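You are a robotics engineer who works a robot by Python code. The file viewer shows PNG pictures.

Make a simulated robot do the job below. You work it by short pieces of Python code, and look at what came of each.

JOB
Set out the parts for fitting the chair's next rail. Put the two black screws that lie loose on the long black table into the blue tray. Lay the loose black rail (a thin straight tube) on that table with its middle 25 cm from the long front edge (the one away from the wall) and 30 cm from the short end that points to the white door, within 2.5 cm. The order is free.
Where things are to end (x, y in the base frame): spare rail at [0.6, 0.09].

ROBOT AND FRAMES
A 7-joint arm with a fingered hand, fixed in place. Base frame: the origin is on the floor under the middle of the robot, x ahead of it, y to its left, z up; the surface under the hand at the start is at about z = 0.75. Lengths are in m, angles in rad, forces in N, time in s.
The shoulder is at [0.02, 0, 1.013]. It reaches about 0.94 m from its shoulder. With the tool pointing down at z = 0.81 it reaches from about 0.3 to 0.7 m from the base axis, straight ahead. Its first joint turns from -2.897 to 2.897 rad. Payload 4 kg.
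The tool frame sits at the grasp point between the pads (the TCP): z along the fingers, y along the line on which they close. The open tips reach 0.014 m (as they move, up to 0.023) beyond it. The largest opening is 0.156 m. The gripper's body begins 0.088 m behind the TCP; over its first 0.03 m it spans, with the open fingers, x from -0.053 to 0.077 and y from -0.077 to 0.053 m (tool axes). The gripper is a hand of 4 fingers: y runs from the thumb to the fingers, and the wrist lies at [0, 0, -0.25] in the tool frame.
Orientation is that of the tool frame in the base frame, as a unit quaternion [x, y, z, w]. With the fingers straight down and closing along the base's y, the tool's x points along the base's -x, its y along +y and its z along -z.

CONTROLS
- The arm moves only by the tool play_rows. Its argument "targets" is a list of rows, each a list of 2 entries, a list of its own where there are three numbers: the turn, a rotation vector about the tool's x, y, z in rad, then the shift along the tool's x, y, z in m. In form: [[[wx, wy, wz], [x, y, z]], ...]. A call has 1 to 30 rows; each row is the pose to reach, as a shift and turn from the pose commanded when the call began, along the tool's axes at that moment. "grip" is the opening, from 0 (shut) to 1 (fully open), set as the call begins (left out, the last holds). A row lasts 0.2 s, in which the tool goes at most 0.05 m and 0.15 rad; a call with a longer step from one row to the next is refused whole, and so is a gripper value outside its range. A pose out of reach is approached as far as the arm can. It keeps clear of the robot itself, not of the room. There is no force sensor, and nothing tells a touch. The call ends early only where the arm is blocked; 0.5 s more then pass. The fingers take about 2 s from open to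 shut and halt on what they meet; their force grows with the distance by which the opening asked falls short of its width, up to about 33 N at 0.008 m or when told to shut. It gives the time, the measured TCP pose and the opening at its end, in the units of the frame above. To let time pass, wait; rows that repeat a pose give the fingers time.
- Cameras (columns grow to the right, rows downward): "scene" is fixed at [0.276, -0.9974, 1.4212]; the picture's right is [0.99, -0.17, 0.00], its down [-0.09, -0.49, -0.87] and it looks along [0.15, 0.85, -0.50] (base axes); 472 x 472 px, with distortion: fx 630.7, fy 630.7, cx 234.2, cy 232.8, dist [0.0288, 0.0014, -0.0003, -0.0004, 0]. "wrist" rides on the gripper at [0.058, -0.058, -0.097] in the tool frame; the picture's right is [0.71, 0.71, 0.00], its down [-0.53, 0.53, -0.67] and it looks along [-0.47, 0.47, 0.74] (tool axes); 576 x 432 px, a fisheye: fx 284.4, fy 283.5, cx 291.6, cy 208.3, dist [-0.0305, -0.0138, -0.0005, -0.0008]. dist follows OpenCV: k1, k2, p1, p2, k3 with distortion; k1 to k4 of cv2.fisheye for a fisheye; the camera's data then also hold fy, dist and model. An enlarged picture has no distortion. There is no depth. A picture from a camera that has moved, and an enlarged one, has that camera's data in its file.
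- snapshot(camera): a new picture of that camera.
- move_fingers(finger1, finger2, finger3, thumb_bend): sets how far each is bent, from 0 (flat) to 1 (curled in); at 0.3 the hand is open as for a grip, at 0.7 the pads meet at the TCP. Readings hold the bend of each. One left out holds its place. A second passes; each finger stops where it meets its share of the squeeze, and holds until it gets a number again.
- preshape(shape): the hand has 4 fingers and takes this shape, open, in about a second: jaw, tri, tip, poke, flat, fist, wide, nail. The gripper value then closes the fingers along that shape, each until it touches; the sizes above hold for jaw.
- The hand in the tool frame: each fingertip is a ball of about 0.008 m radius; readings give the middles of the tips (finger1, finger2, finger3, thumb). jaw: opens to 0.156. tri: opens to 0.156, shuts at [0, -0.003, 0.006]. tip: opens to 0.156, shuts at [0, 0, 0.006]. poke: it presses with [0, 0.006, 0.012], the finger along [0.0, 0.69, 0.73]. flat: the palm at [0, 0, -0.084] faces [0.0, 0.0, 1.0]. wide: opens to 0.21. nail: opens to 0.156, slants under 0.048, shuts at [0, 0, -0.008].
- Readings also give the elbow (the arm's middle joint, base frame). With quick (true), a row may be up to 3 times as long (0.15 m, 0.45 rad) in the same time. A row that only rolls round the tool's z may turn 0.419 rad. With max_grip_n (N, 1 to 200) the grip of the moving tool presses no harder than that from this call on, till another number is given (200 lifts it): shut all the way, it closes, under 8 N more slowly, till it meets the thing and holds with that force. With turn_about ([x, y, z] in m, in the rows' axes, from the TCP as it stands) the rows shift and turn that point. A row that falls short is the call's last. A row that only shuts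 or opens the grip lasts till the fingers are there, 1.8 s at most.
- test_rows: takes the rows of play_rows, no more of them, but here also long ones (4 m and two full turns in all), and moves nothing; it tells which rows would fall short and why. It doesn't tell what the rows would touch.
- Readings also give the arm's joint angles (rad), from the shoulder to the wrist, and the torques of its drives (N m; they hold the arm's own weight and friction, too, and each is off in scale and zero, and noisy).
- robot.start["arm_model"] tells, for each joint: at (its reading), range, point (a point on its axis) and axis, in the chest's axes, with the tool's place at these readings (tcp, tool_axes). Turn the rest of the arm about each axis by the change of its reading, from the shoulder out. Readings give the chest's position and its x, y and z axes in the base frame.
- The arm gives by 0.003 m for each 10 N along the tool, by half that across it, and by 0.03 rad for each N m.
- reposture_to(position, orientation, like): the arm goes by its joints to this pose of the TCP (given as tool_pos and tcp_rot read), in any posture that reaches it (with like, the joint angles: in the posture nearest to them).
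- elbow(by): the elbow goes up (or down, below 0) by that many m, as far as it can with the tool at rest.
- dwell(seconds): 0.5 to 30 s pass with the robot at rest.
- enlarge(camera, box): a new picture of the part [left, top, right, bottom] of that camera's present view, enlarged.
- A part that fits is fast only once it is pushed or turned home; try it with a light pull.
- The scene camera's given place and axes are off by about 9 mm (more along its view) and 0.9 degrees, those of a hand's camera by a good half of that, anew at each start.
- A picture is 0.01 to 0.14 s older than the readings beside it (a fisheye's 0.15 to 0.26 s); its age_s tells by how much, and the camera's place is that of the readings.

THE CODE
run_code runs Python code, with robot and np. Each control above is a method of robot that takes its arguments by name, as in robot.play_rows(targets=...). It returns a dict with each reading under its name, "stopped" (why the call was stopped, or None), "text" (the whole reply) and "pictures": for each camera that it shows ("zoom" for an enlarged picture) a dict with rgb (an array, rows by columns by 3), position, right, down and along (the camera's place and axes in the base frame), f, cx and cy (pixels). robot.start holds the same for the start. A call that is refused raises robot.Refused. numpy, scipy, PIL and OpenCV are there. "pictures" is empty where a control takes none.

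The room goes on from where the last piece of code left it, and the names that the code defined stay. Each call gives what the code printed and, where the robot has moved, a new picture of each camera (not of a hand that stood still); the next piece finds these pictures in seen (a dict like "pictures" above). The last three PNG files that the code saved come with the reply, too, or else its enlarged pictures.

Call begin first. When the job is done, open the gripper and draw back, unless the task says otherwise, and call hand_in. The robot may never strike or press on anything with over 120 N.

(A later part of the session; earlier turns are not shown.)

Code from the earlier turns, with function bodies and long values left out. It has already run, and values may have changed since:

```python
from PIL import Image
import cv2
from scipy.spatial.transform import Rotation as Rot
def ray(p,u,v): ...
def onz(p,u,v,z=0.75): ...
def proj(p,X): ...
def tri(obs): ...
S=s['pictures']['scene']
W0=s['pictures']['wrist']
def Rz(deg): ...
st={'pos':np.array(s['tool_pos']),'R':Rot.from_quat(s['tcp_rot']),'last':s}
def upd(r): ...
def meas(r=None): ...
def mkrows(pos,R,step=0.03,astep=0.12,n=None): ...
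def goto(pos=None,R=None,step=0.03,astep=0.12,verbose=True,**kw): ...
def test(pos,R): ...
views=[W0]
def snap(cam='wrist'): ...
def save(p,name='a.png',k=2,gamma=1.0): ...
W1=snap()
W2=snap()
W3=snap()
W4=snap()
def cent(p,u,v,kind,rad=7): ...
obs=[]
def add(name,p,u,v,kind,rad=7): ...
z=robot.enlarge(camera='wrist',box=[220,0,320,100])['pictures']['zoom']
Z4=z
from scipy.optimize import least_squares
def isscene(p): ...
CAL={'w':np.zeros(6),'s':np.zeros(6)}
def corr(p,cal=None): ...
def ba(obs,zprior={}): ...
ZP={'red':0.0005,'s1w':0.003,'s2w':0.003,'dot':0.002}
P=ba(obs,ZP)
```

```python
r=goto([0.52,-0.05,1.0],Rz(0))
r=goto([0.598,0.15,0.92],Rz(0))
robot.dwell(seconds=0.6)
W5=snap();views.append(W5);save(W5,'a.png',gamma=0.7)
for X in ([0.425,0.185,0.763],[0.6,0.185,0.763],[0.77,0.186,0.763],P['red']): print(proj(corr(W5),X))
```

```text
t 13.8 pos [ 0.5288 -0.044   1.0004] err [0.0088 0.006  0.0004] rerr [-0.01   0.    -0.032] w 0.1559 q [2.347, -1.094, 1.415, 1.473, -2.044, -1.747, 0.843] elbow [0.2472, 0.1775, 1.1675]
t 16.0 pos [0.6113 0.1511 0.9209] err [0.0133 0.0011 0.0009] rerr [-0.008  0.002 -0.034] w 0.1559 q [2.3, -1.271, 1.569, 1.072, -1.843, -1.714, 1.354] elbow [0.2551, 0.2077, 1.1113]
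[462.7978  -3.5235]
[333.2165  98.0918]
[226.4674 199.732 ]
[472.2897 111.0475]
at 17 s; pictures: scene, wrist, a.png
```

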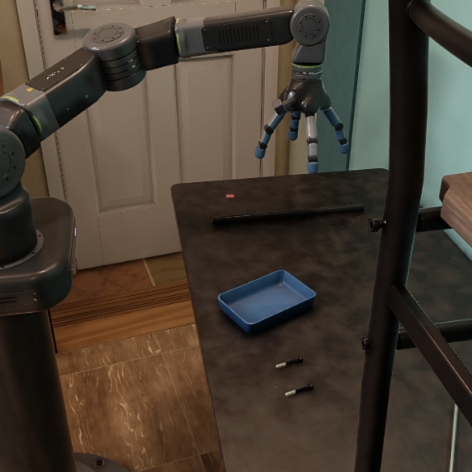

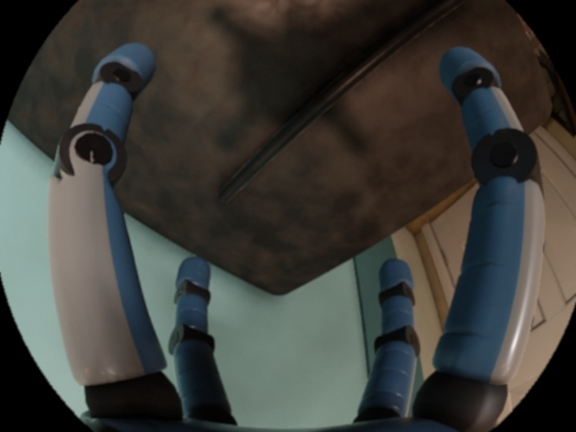

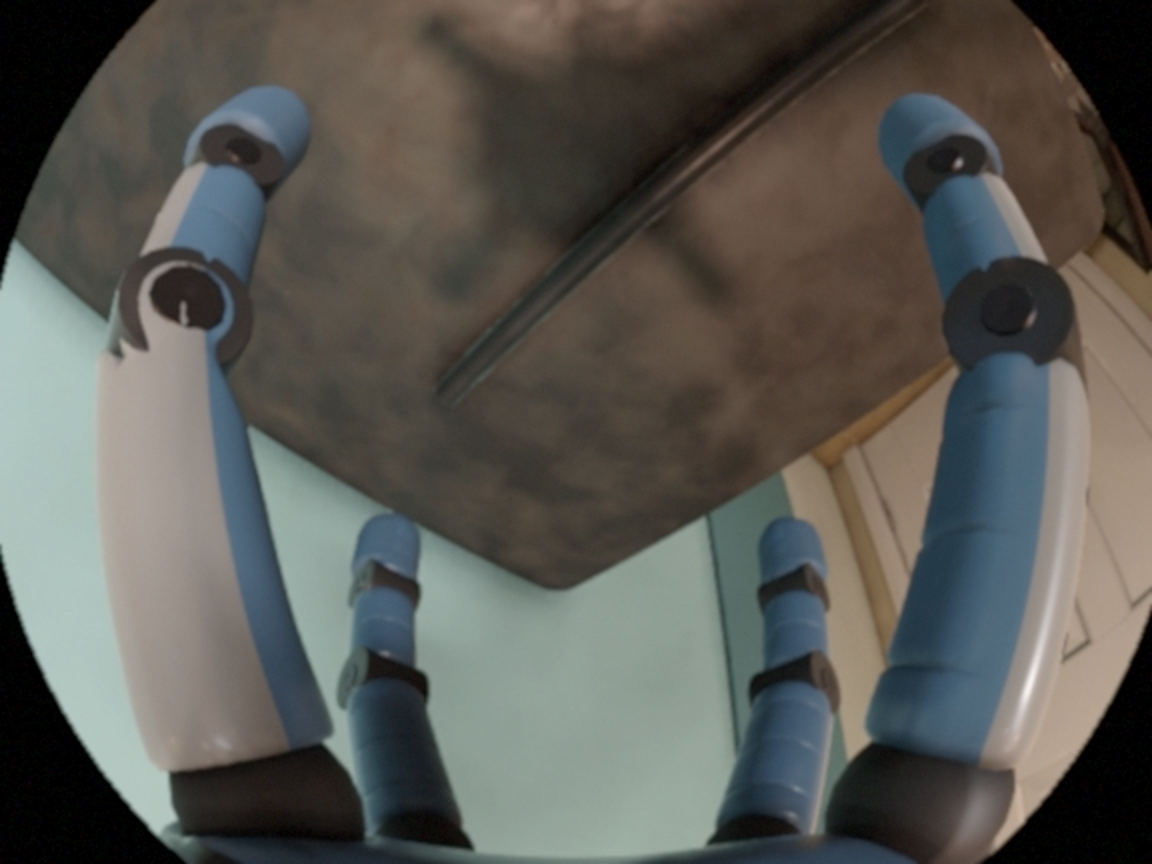

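```python
r=upd(robot.dwell(seconds=0.5)); st['pos'],st['R']=meas(r)
def zoomat(X,half=40,cam='wrist',base=None):
    base=base or snap(cam)
    u,v=proj(corr(base),X); H,Wd=base['rgb'].shape[:2]
    l=int(np.clip(u-half,0,Wd-2*half));t=int(np.clip(v-half,0,H-2*half))
    return robot.enlarge(camera=cam,box=[l,t,l+2*half,t+2*half])['pictures']['zoom']
def sheet(ps,name='a.png',gamma=0.6,cols=3,size=None):
    ims=[(255*(p['rgb']/255.)**gamma).astype(np.uint8) for p in ps]
    h=max(i.shape[0] for i in ims);w=max(i.shape[1] for i in ims)
    rows=(len(ims)+cols-1)//cols; out=np.zeros((rows*h,min(cols,len(ims))*w,3),np.uint8)
    for k,i in enumerate(ims): out[k//cols*h:k//cols*h+i.shape[0],k%cols*w:k%cols*w+i.shape[1]]=i
    Image.fromarray(out).save(name); print('tile',w,h)
RL=np.array([0.425,0.185,0.763]);RR=np.array([0.77,0.186,0.763])
r=goto([0.52,0.15,0.92],Rz(0)); robot.dwell(seconds=0.6)
b=snap(); A1=[zoomat(X,base=b) for X in (RL,RR,P['red'])]
r=goto([0.55,0.17,0.92],Rot.from_euler('y',25,degrees=True)*Rz(45)); robot.dwell(seconds=0.6)
b=snap(); A2=[zoomat(X,base=b) for X in (RL,RR,P['red'])]
sheet(A1+A2)
```

```text
t 18.4 pos [0.5198 0.1498 0.9202] err [-0.0002 -0.0002  0.0002] rerr [ 0.002  0.    -0.004] w 0.1559 q [1.977, -1.216, 1.492, 1.553, -1.923, -1.651, 1.157] elbow [0.1777, 0.2646, 1.1303]
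t 21.0 pos [0.5513 0.1701 0.9198] err [ 0.0013  0.0001 -0.0002] rerr [ 0.0019 -0.0035  0.0003] w 0.1559 q [2.529, -1.182, 2.026, 0.73, -2.175, -2.014, 0.752] elbow [0.2917, 0.1498, 1.1219]
tile 576 576
at 22 s; pictures: scene, wrist, a.png
```

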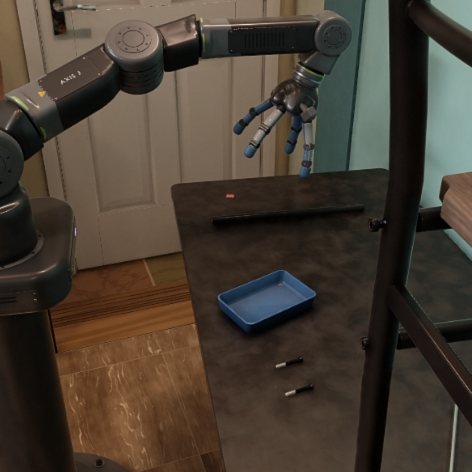

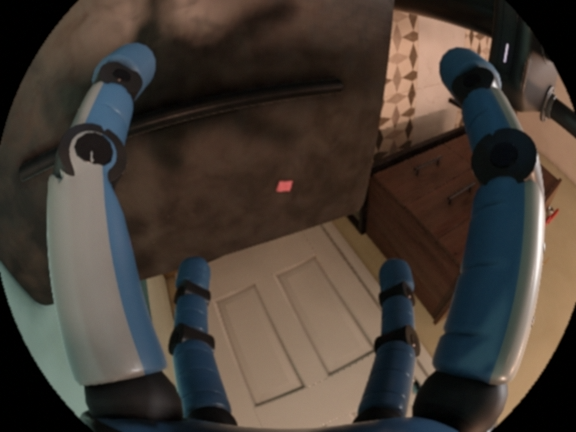

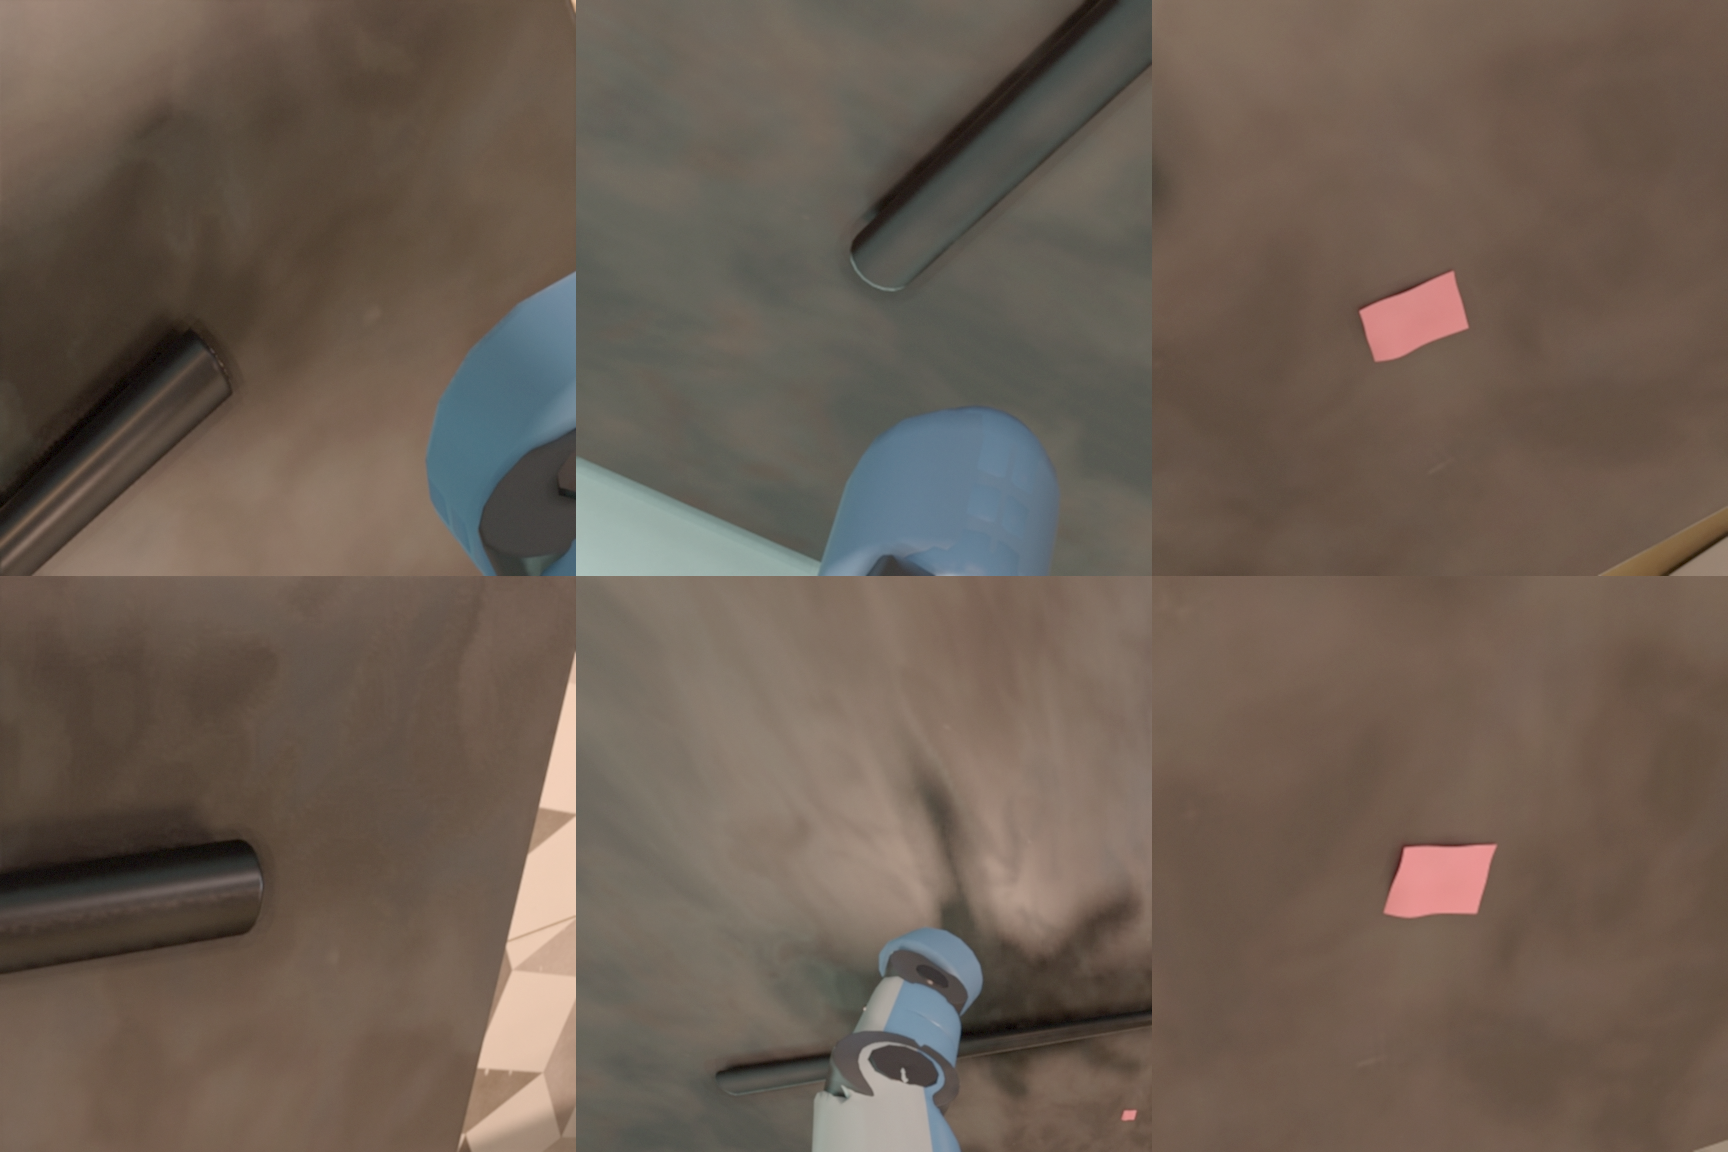

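```python
def redc(p):
    a=p['rgb'].astype(float); m=((a[...,0]-a[...,1])>50)&(a[...,0]>130)&(a[...,2]>a[...,1]-15)
    n,lab,stt,c=cv2.connectedComponentsWithStats(m.astype(np.uint8)); k=1+np.argmax(stt[1:,4]); return c[k]
obs+= [('RL',A1[0],210,362),('RR',A1[1],878-576,267),('red',A1[2],*redc(A1[2])),('RL',A2[0],246,887-576),('red',A2[2],*redc(A2[2]))]
print(redc(A1[2]),redc(A2[2]))
r=goto([0.55,0.2,0.92],Rot.from_euler('y',-25,degrees=True)*Rz(70)); robot.dwell(seconds=0.6)
b=snap(); A3=[zoomat(X,base=b) for X in (RL,P['red'])]
r=goto([0.66,0.2,0.92],Rot.from_euler('x',10,degrees=True)*Rz(-45)); robot.dwell(seconds=0.6)
b=snap(); A4=[zoomat(X,base=b) for X in (RR,)]
zs=[zoomat(X,half=25,cam='scene') for X in (RL,RR,P['red'])]
sheet(A3+A4+zs)
```

```text
[261.9565 317.8898] [287.5143 304.4082]
t 24.0 pos [0.5497 0.2006 0.9191] err [-0.0003  0.0006 -0.0009] rerr [ 0.0053 -0.0032 -0.0008] w 0.1559 q [1.71, -0.812, 1.772, 1.803, -2.196, -0.838, 0.122] elbow [0.0911, 0.2353, 1.2333]
t 28.9 pos [0.6593 0.1996 0.9198] err [-0.0007 -0.0004 -0.0002] rerr [ 0.0003  0.004  -0.0058] w 0.1559 q [2.557, -1.22, 1.873, 0.668, -1.843, -1.676, 2.328] elbow [0.2966, 0.1424, 1.1147]
tile 576 576
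at 29 s; pictures: scene, wrist, a.png
```

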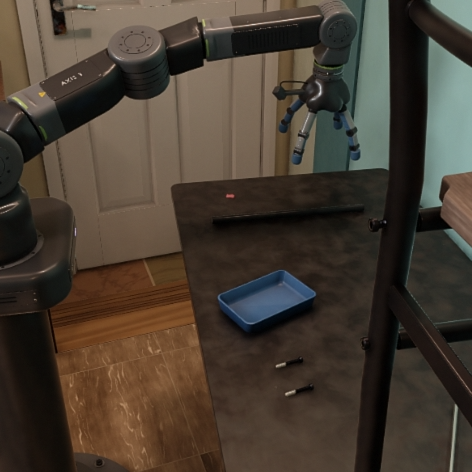

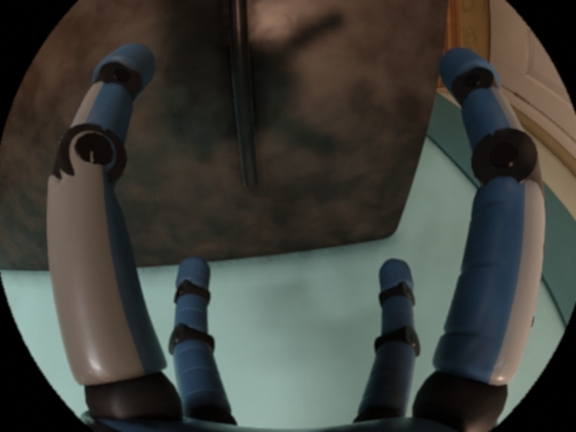

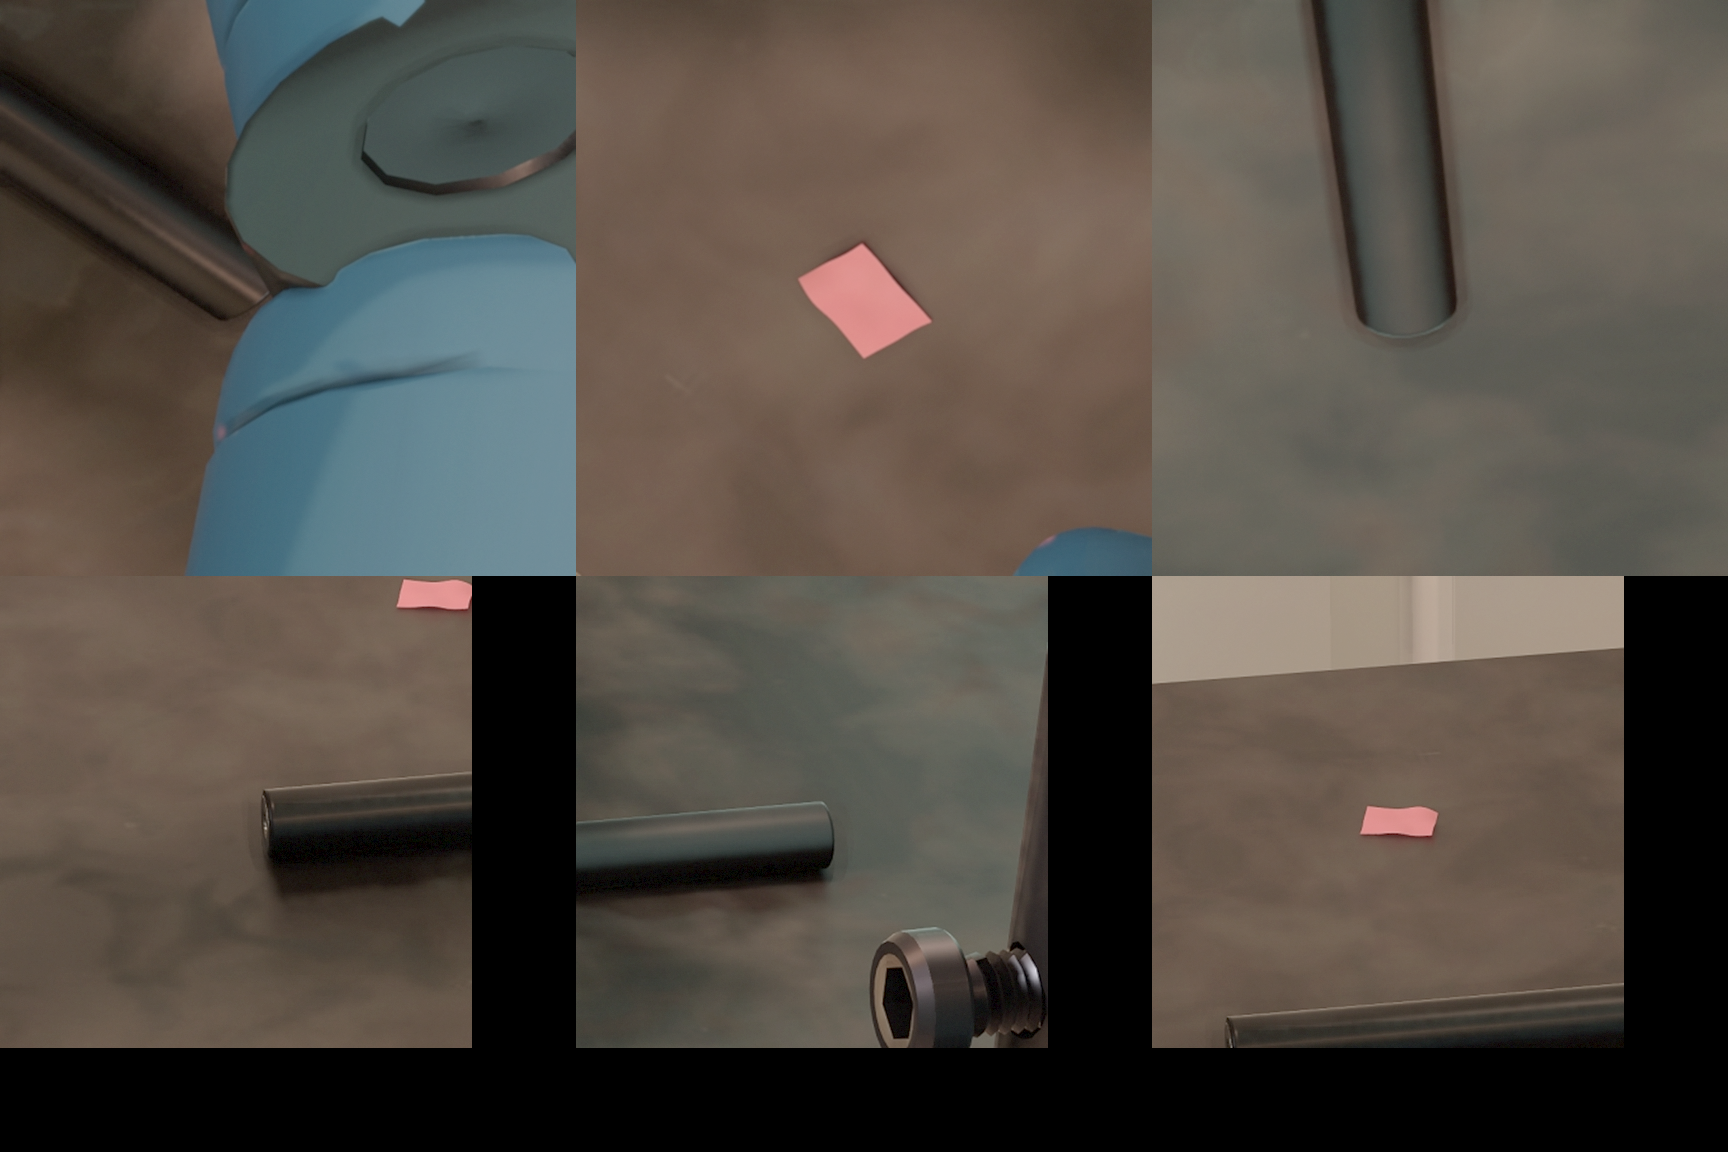

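```python
obs+=[('RL',A3[0],249,299),('red',A3[1],*redc(A3[1])),('RR',A4[0],1406-1152,306),('RL',zs[0],267,824-576),('RR',zs[1],825-576,835-576),('red',zs[2],*redc(zs[2]))]
ZP.update(RL=0.008,RR=0.008)
P=ba(obs,ZP)
print('len',np.linalg.norm(P['RL']-P['RR']),'mid',(P['RL']+P['RR'])/2)
for p,X,a,b_ in [(A4[0],P['RR'],(1355-1152,305),(1457-1152,300)),(zs[0],P['RL'],(270,789-576),(274,859-576)),(A2[0],P['RL'],(240,840-576),(250,933-576))]:
    c=corr(p); d1=ray(c,*a)[1];d2=ray(c,*b_)[1]; print('dia',np.arccos(d1@d2)*np.linalg.norm(X-c['position']))
zt=P['red'][2]-0.0005
print(onz(corr(zs[2]),0,683-576,zt),onz(corr(zs[2]),471,648-576,zt))
print(onz(corr(A2[0]),575,652-576,zt),onz(corr(A2[0]),460,575,zt))
```

```text
w [-0.0026 -0.004   0.0088 -0.0103 -0.0043 -0.0079] [0.0009 0.0008 0.0007 0.0023 0.0023 0.002 ]
s [-0.0028  0.0059 -0.0018  0.0002 -0.0005 -0.0001] [0.0048 0.0057 0.0058 0.0043 0.0037 0.0059]
RL [0.4287 0.18   0.7601] [0.0007 0.0005 0.0011]
RR [0.7686 0.1803 0.7596] [0.0009 0.0005 0.0012]
dot [ 0.4682 -0.5682  0.7536] [0.0014 0.0027 0.0015]
red [0.4876 0.3001 0.7517] [0.0005 0.0008 0.0012]
s1w [ 0.4671 -0.2862  0.7546] [0.0005 0.0005 0.0011]
s2w [ 0.4669 -0.3455  0.7548] [0.0005 0.0006 0.0013]
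[[ 1.4  0.3 -0.3  0.5 -0.1 -0.3 -0.2 -0.   1.1 -0.7 -0.6 -0.1 -0.7  0.2
   0.   0.2  0.7 -0.1 -1.7 -0.6  0.8  0.3 -0.3  0.1  0.1 -0.4  0. ]
 [ 0.4  1.9  0.1  0.7 -0.4  0.1  0.3  0.5  0.  -0.1  1.7  0.1 -0.3  0.5
   0.2 -0.3 -0.4 -0.4 -0.7  2.  -0.1 -3.   0.8  0.2 -1.1 -0.5  0.2]]
len 0.3399579263433318 mid [0.5986 0.1801 0.7598]
dia 0.015791928954834784
dia 0.016009677221384962
dia 0.015379764315350335
[0.4378 0.3911 0.7512] [0.5623 0.3912 0.7512]
[0.3563 0.1499 0.7512] [0.3552 0.2488 0.7512]
at 29 s; pictures: none, as the robot has not moved
```

```python
r=goto([0.5986,0.18,0.87],Rz(0))
def grip(g,**kw):
    r=upd(robot.play_rows(targets=[[[0,0,0],[0,0,0]]],grip=g,**kw)); 
    print('g',g,'w',r['width'],'bend',r['bend'],'tips',r['fingertips'],r['stopped']); return r
for g in (0.5,0.35,0.25,0.18,0.1): grip(g)
r=upd(robot.preshape(shape='tri')); print(r['fingertips'])
for g in (0.3,0.1): grip(g)
robot.dwell(seconds=0.5); T1=snap()
r=upd(robot.preshape(shape='nail')); print(r['fingertips'])
for g in (0.5,0.3,0.2,0.15,0.1,0.04,0): grip(g)
grip(0.2)
robot.dwell(seconds=0.5); T2=snap()
sheet([T1,T2],gamma=0.7)
```

```text
t 31.4 pos [0.5987 0.1806 0.8695] err [ 0.0001  0.0006 -0.0005] rerr [ 0.004  0.004 -0.002] w 0.1559 q [2.236, -1.159, 1.857, 1.178, -2.056, -1.487, 1.382] elbow [0.2337, 0.2158, 1.1339]
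g 0.5 w 0.0772 bend [0.5, 0.5, 0.5, 0.5] tips [[0.047, 0.0001, 0.0061], [0.0006, 0.047, 0.0062], [-0.0471, 0.0, 0.006], [0.0002, -0.0467, 0.0054]] None
g 0.35 w 0.055 bend [0.56, 0.56, 0.56, 0.55] tips [[0.0349, -0.0004, 0.0061], [-0.0005, 0.0349, 0.0063], [-0.0351, 0.0004, 0.0056], [0.0002, -0.0344, 0.0061]] None
g 0.25 w 0.0374 bend [0.6, 0.6, 0.6, 0.6] tips [[0.0268, -0.0002, 0.0056], [-0.0003, 0.0266, 0.0063], [-0.0269, 0.0001, 0.006], [0.0001, -0.0269, 0.0056]] None
g 0.18 w 0.0272 bend [0.68, 0.68, 0.68, 0.63] tips [[0.0149, -0.0006, 0.0029], [0.0004, 0.0148, 0.0038], [-0.0148, -0.0004, 0.0026], [0.0001, -0.0181, 0.0038]] None
g 0.1 w 0.0139 bend [0.67, 0.67, 0.67, 0.66] tips [[0.0139, -0.0011, 0.0051], [0.0001, 0.0136, 0.0061], [-0.014, -0.0006, 0.0059], [0.0001, -0.0149, 0.0061]] None
[[0.0844, 0.0, 0.0067], [-0.0005, 0.084, 0.0073], [-0.0851, -0.0002, 0.0074], [0.0006, -0.0845, 0.0065]]
g 0.3 w 0.0441 bend [0.64, 0.64, 0.64, 0.58] tips [[0.0209, 0.0004, 0.0026], [0.0004, 0.0221, 0.0029], [-0.0209, 0.0001, 0.0038], [-0.0001, -0.0269, 0.0043]] None
g 0.1 w 0.0161 bend [0.71, 0.71, 0.71, 0.66] tips [[0.0089, -0.0007, 0.0021], [0.0005, 0.0092, 0.0034], [-0.0093, -0.001, 0.0035], [-0.0003, -0.0114, 0.0044]] None
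[[0.1101, 0.0001, -0.0078], [-0.0006, 0.0835, 0.0066], [-0.1098, -0.0002, -0.0072], [0.0003, -0.085, 0.0064]]
g 0.5 w 0.0777 bend [0.01, 0.51, 0.0, 0.5] tips [[0.114, -0.0001, -0.0105], [0.0005, 0.0465, 0.0063], [-0.1131, 0.0, -0.011], [-0.0006, -0.0468, 0.0063]] None
g 0.3 w 0.0468 bend [0.08, 0.64, 0.08, 0.51] tips [[0.1097, 0.0, -0.0077], [0.0001, 0.0291, -0.0088], [-0.1089, 0.0011, -0.0073], [-0.0003, -0.0325, -0.0067]] None
g 0.2 w 0.0302 bend [0.04, 0.68, 0.05, 0.56] tips [[0.114, -0.0001, -0.0107], [-0.0006, 0.023, -0.0091], [-0.1138, -0.0002, -0.0107], [0.0001, -0.0228, -0.0078]] None
g 0.15 w 0.0232 bend [0.06, 0.7, 0.08, 0.58] tips [[0.1122, 0.0002, -0.01], [0.0, 0.0188, -0.0079], [-0.1106, -0.0011, -0.0078], [-0.0002, -0.0193, -0.0076]] None
g 0.1 w 0.0156 bend [0.0, 0.72, 0.0, 0.6] tips [[0.1139, 0.0002, -0.0113], [0.0004, 0.0136, -0.0089], [-0.1145, 0.0006, -0.011], [0.0008, -0.0141, -0.0072]] None
g 0.04 w 0.0074 bend [0.08, 0.73, 0.05, 0.62] tips [[0.1099, 0.0005, -0.0075], [0.0002, 0.0109, -0.0082], [-0.1142, 0.0004, -0.0115], [-0.0002, -0.0107, -0.0081]] None
g 0 w 0.0001 bend [0.11, 0.76, 0.11, 0.87] tips [[0.1071, 0.0002, -0.0049], [0.0, 0.0047, -0.009], [-0.1082, 0.0005, -0.0057], [0.0003, -0.0041, -0.0092]] None
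g 0.2 w 0.0309 bend [0.04, 0.67, 0.05, 0.56] tips [[0.1139, -0.0003, -0.01], [-0.0009, 0.0236, -0.0079], [-0.1125, -0.0001, -0.0099], [0.0007, -0.024, -0.0077]] None
tile 576 432
at 57 s; pictures: scene, wrist, a.png
```

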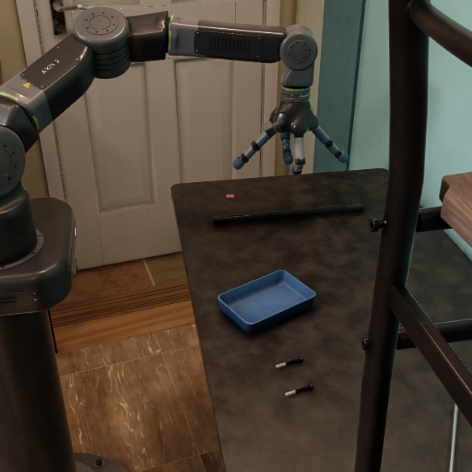

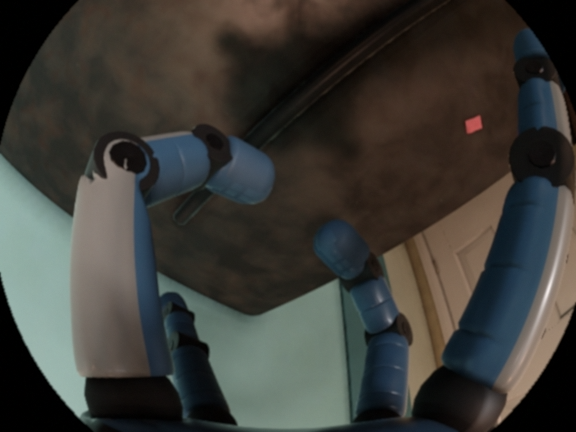

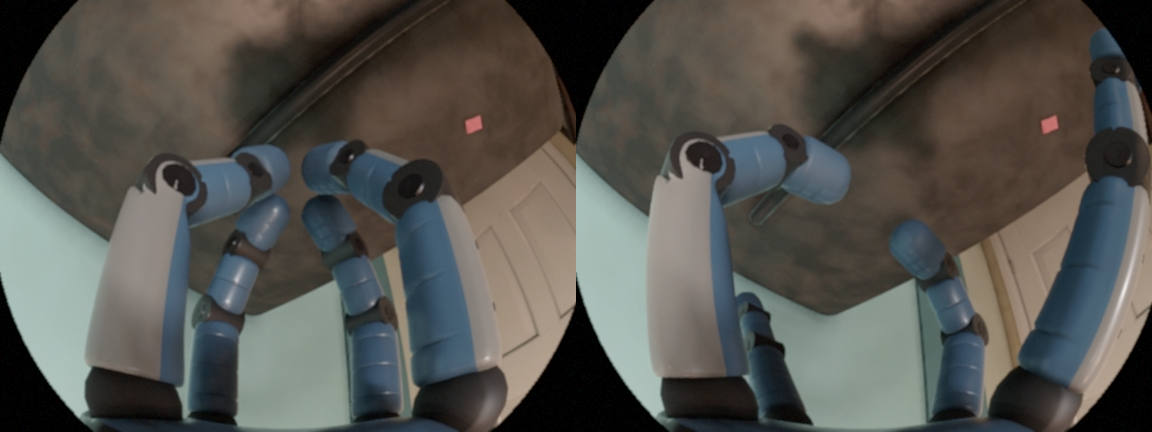

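```python
r=upd(robot.preshape(shape='jaw'))
r=goto([0.5986,0.18,0.84],Rz(-45),grip=0.42)
r=goto([0.5986,0.18,0.795],Rz(-45),step=0.015)
r=upd(robot.dwell(seconds=0.6)); print(r['fingertips'],r['joint torques'])
def tipsbase(r=None):
    r=r or st['last']; p,R=meas(r); return p+R.apply(r['fingertips'])
print(tipsbase())
def overlay(p,pts,name='a.png',k=2,gamma=0.7):
    a=(255*(p['rgb']/255.)**gamma).astype(np.uint8); a=cv2.resize(a,None,fx=k,fy=k,interpolation=cv2.INTER_CUBIC)
    for X in pts:
        u,v=proj(corr(p),X); cv2.circle(a,(int((u+.5)*k),int((v+.5)*k)),3,(255,255,0),-1)
    Image.fromarray(a).save(name)
b=snap()
overlay(b,list(tipsbase())+[P['RL']+(P['RR']-P['RL'])*t for t in np.linspace(0,1,11)])
z=zoomat([0.6,0.18,0.78],half=45,cam='scene'); save(z,'b.png',1.5,0.7)
```

```text
t 59.8 pos [0.5991 0.1806 0.8386] err [ 0.0005  0.0006 -0.0014] rerr [ 0.0026  0.0011 -0.0031] w 0.0595 q [2.218, -1.25, 1.801, 1.203, -1.951, -1.482, 2.135] elbow [0.2351, 0.2297, 1.1069]
t 61.0 pos [0.5988 0.1781 0.793 ] err [ 0.0002 -0.0019 -0.002 ] rerr [ 0.0026  0.0011 -0.0031] w 0.0645 q [2.231, -1.264, 1.901, 1.232, -1.974, -1.379, 2.126] elbow [0.2415, 0.2266, 1.099]
[[0.0398, -0.0009, 0.0059], [0.0004, 0.0402, 0.0052], [-0.0404, 0.0, 0.0062], [-0.0007, -0.0404, 0.0051]] [-0.18, 21.33, -10.51, -3.54, -0.11, -0.07, -0.04]
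[[0.5695 0.2059 0.7868]
 [0.6264 0.2072 0.7876]
 [0.6269 0.1499 0.7865]
 [0.5703 0.1493 0.7875]]
at 62 s; pictures: scene, wrist, a.png, b.png
```

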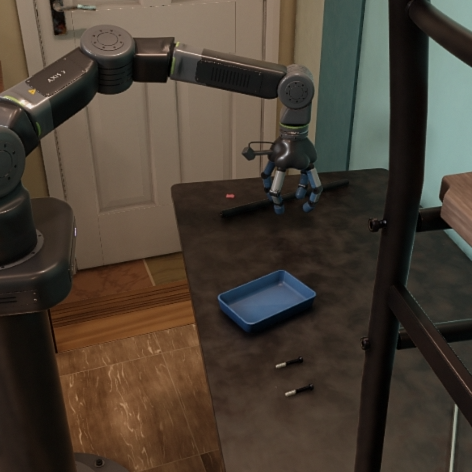

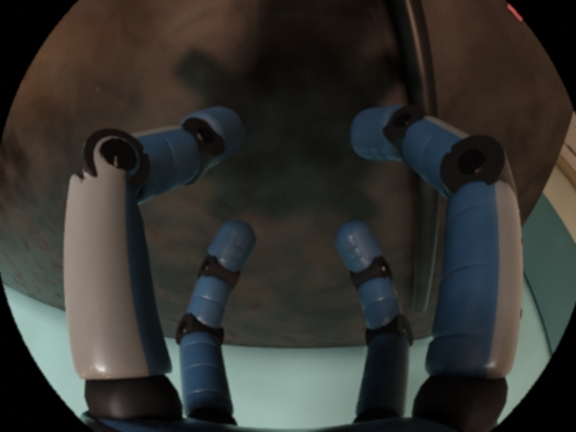

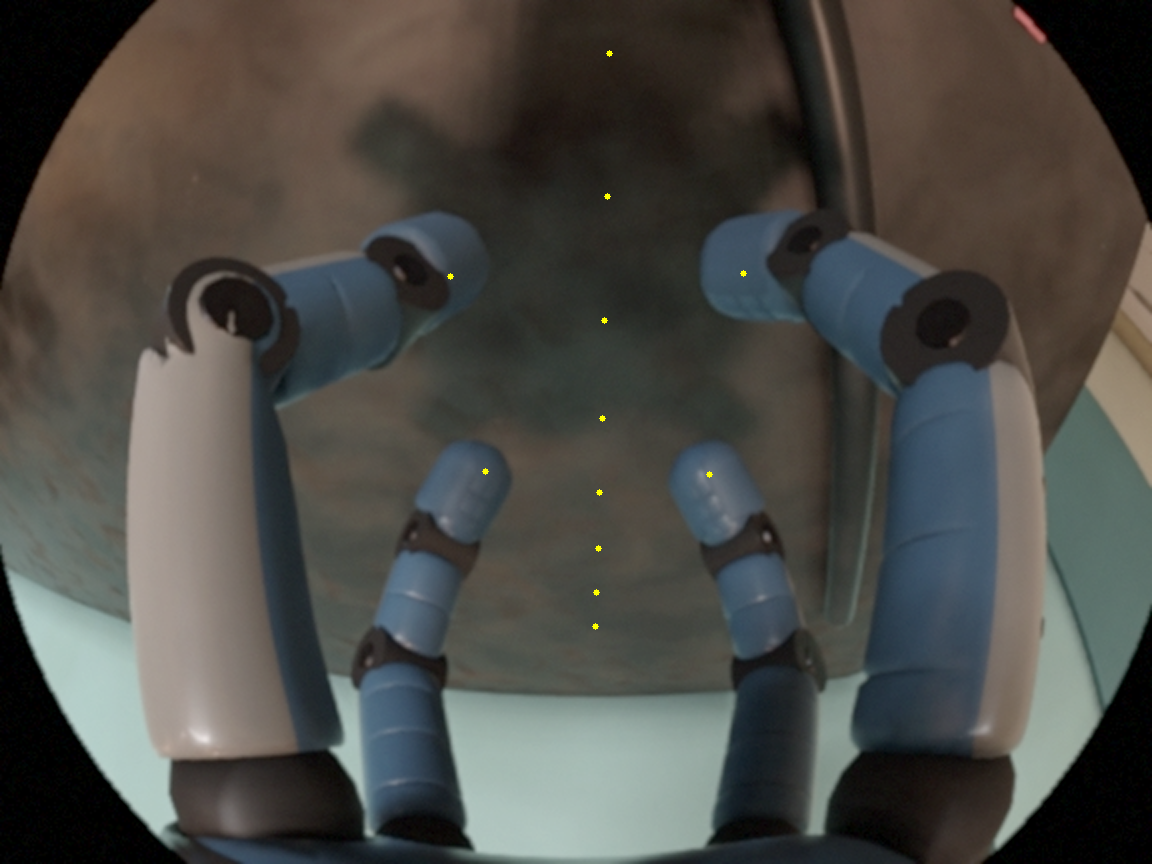

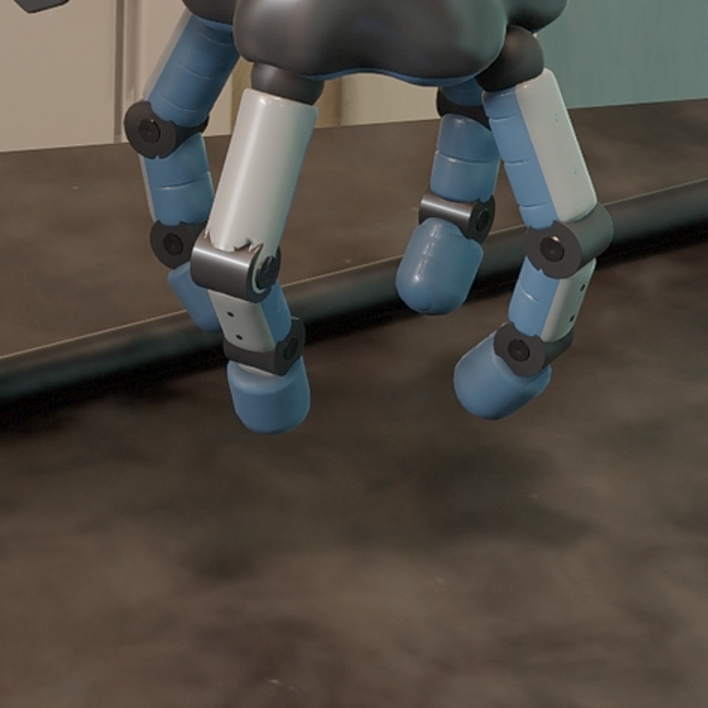

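```python
s1=snap('scene')
r=goto([0.5986,0.18,0.88],Rz(-45),step=0.02)
robot.dwell(seconds=1.0)
s2=snap('scene')
z=robot.enlarge(camera='scene',box=[200,110,380,290])['pictures']['zoom']; ZS=z; save(z,'b.png',2,0.6)
b=snap(); save(b,'a.png',2,0.7); WB=b
Image.fromarray(np.hstack([s1['rgb'][150:260,160:400],s2['rgb'][150:260,160:400]])).resize((1440,330),Image.BICUBIC).save('c.png')
```

```text
t 63.1 pos [0.5983 0.1797 0.8805] err [-0.0003 -0.0003  0.0005] rerr [ 0.0018 -0.0008  0.0014] w 0.0645 q [2.236, -1.164, 1.822, 1.162, -2.04, -1.518, 2.166] elbow [0.2342, 0.2168, 1.1333]
at 64 s; pictures: scene, wrist, b.png, a.png, c.png
```

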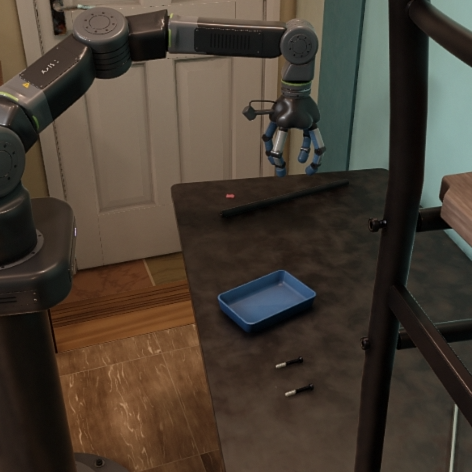

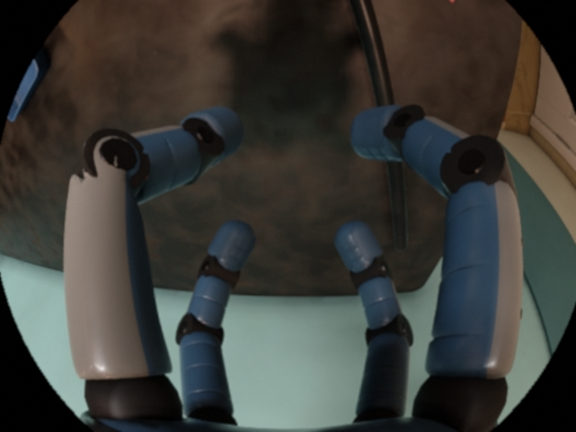

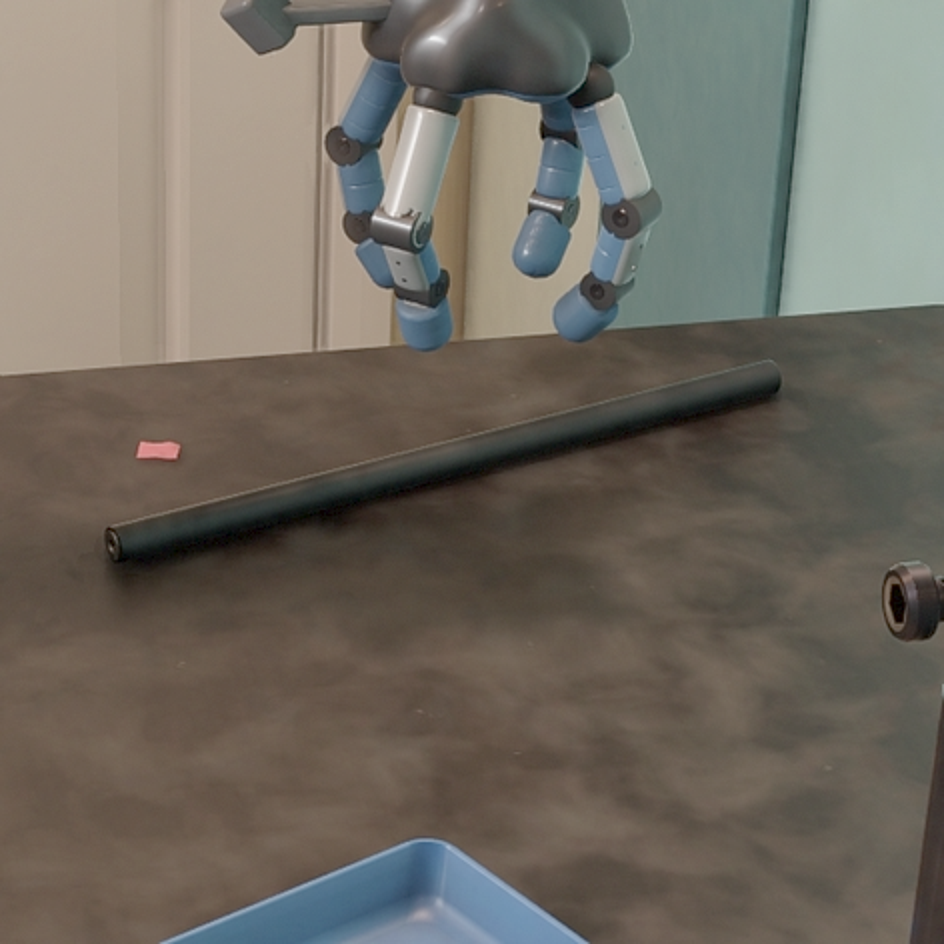

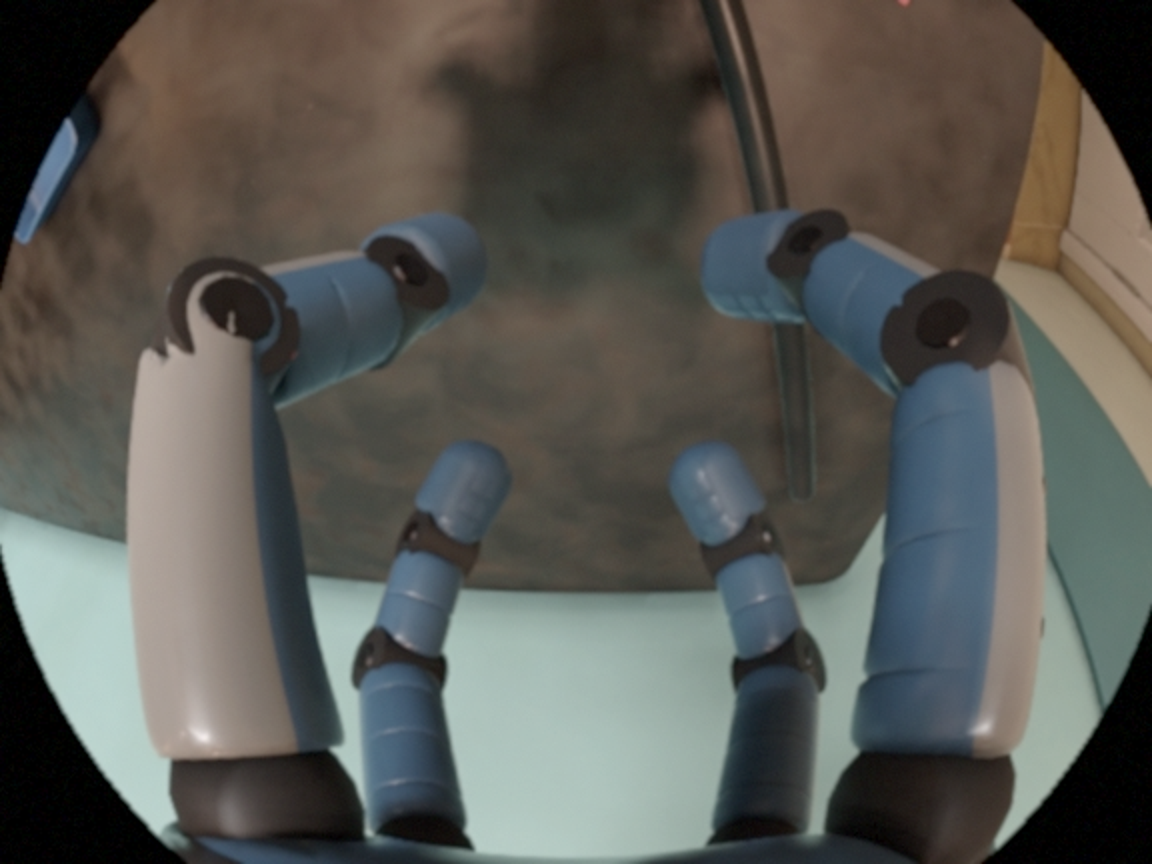

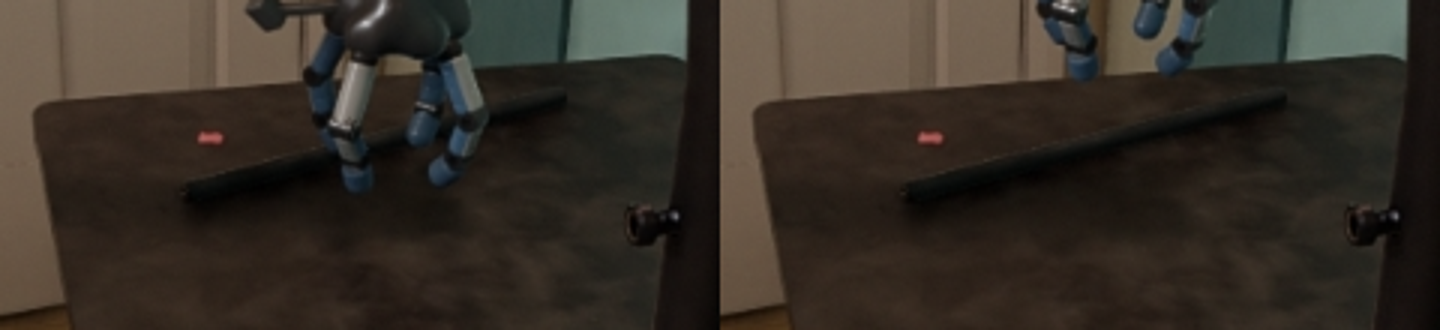

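```python
RL=onz(corr(ZS),113/2,544/2,0.7595);RR=onz(corr(ZS),773/2,377/2,0.7595)
print(RL,RR,np.linalg.norm(RL-RR),onz(corr(WB),803/2,490/2,0.7595))
mid=(RL+RR)/2; ang=np.degrees(np.arctan2(*(RR-RL)[[1,0]])); print(mid,ang)
r=goto([mid[0],mid[1],0.86],Rz(ang-45),step=0.02)
r=goto([mid[0],mid[1],0.82],step=0.01)
r=upd(robot.dwell(seconds=0.6))
b=snap()
overlay(b,list(tipsbase())+[RL+(RR-RL)*t for t in np.linspace(0,1,11)])
```

```text
[0.4522 0.2031 0.7595] [0.776  0.3111 0.7595] 0.34127586489374695 [0.7713 0.3079 0.7595]
[0.6141 0.2571 0.7595] 18.434922121357744
t 65.8 pos [0.6148 0.2564 0.8596] err [ 0.0007 -0.0007 -0.0004] rerr [0.0029 0.0034 0.0014] w 0.0645 q [2.286, -1.243, 1.902, 0.89, -2.028, -1.538, 2.063] elbow [0.2545, 0.2103, 1.1069]
t 67.3 pos [0.6152 0.2587 0.8198] err [ 0.0011  0.0016 -0.0002] rerr [ 0.0024  0.0015 -0.0006] w 0.0645 q [2.279, -1.283, 1.943, 0.923, -2.023, -1.466, 2.054] elbow [0.2529, 0.2186, 1.0929]
at 68 s; pictures: scene, wrist, a.png
```

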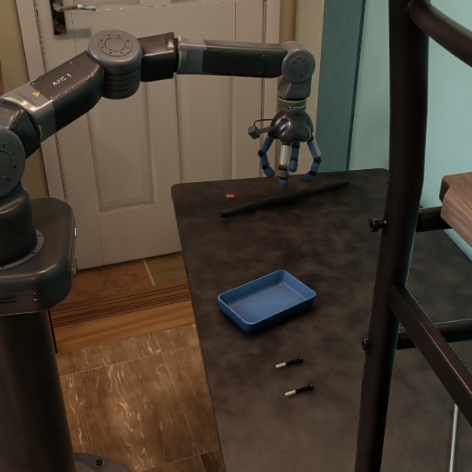

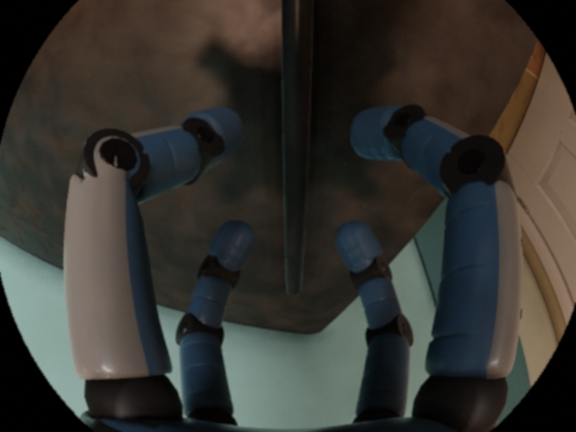

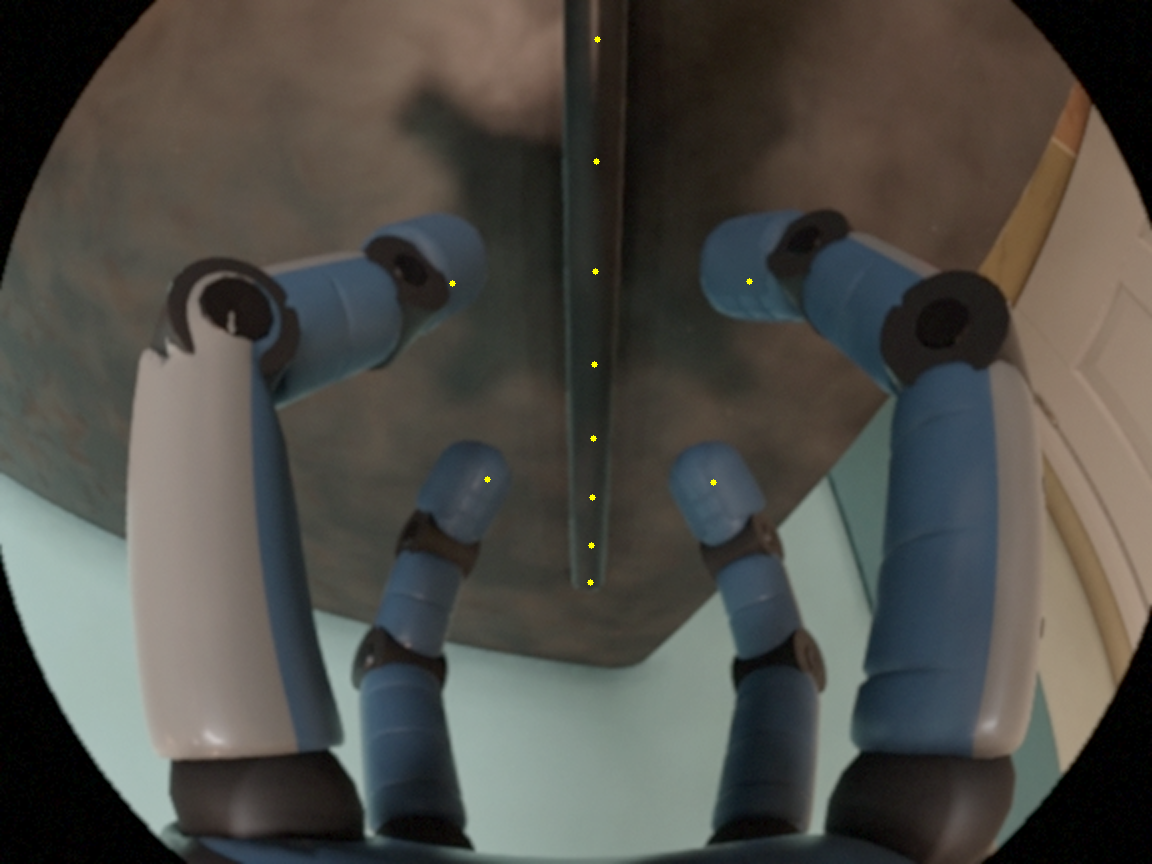

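```python
gx,gy=0.6130,0.2560
def down(z,xy=None,step=0.005):
    xy=st['pos'][:2] if xy is None else xy
    r=goto([xy[0],xy[1],z],step=step,verbose=False)
    r=upd(robot.dwell(seconds=0.5))
    print('cmd',round(z,4),'pos',r['tool_pos'],'tq',r['joint torques'],'tipz',tipsbase()[:,2],'w',r['width']); return r
down(0.79,(gx,gy),0.01); down(0.778); down(0.772)
b=snap(); overlay(b,list(tipsbase())+[RL+(RR-RL)*t for t in np.linspace(0,1,11)])
z=zoomat([gx,gy,0.77],half=40,cam='scene'); save(z,'b.png',1.5,0.6)
```

```text
cmd 0.79 pos [0.6142, 0.2568, 0.7903] tq [-0.34, 23.24, -8.9, -3.51, -0.11, -0.08, -0.07] tipz [0.7845 0.7852 0.784  0.7851] w 0.0645
cmd 0.778 pos [0.6127, 0.2562, 0.7768] tq [-0.63, 23.61, -9.22, -3.66, -0.19, -0.05, -0.1] tipz [0.771  0.7717 0.7705 0.7716] w 0.0645
cmd 0.772 pos [0.6124, 0.2571, 0.7717] tq [-0.1, 23.75, -8.98, -3.45, -0.14, -0.05, -0.15] tipz [0.7659 0.7666 0.7654 0.7665] w 0.0645
at 72 s; pictures: scene, wrist, a.png, b.png
```

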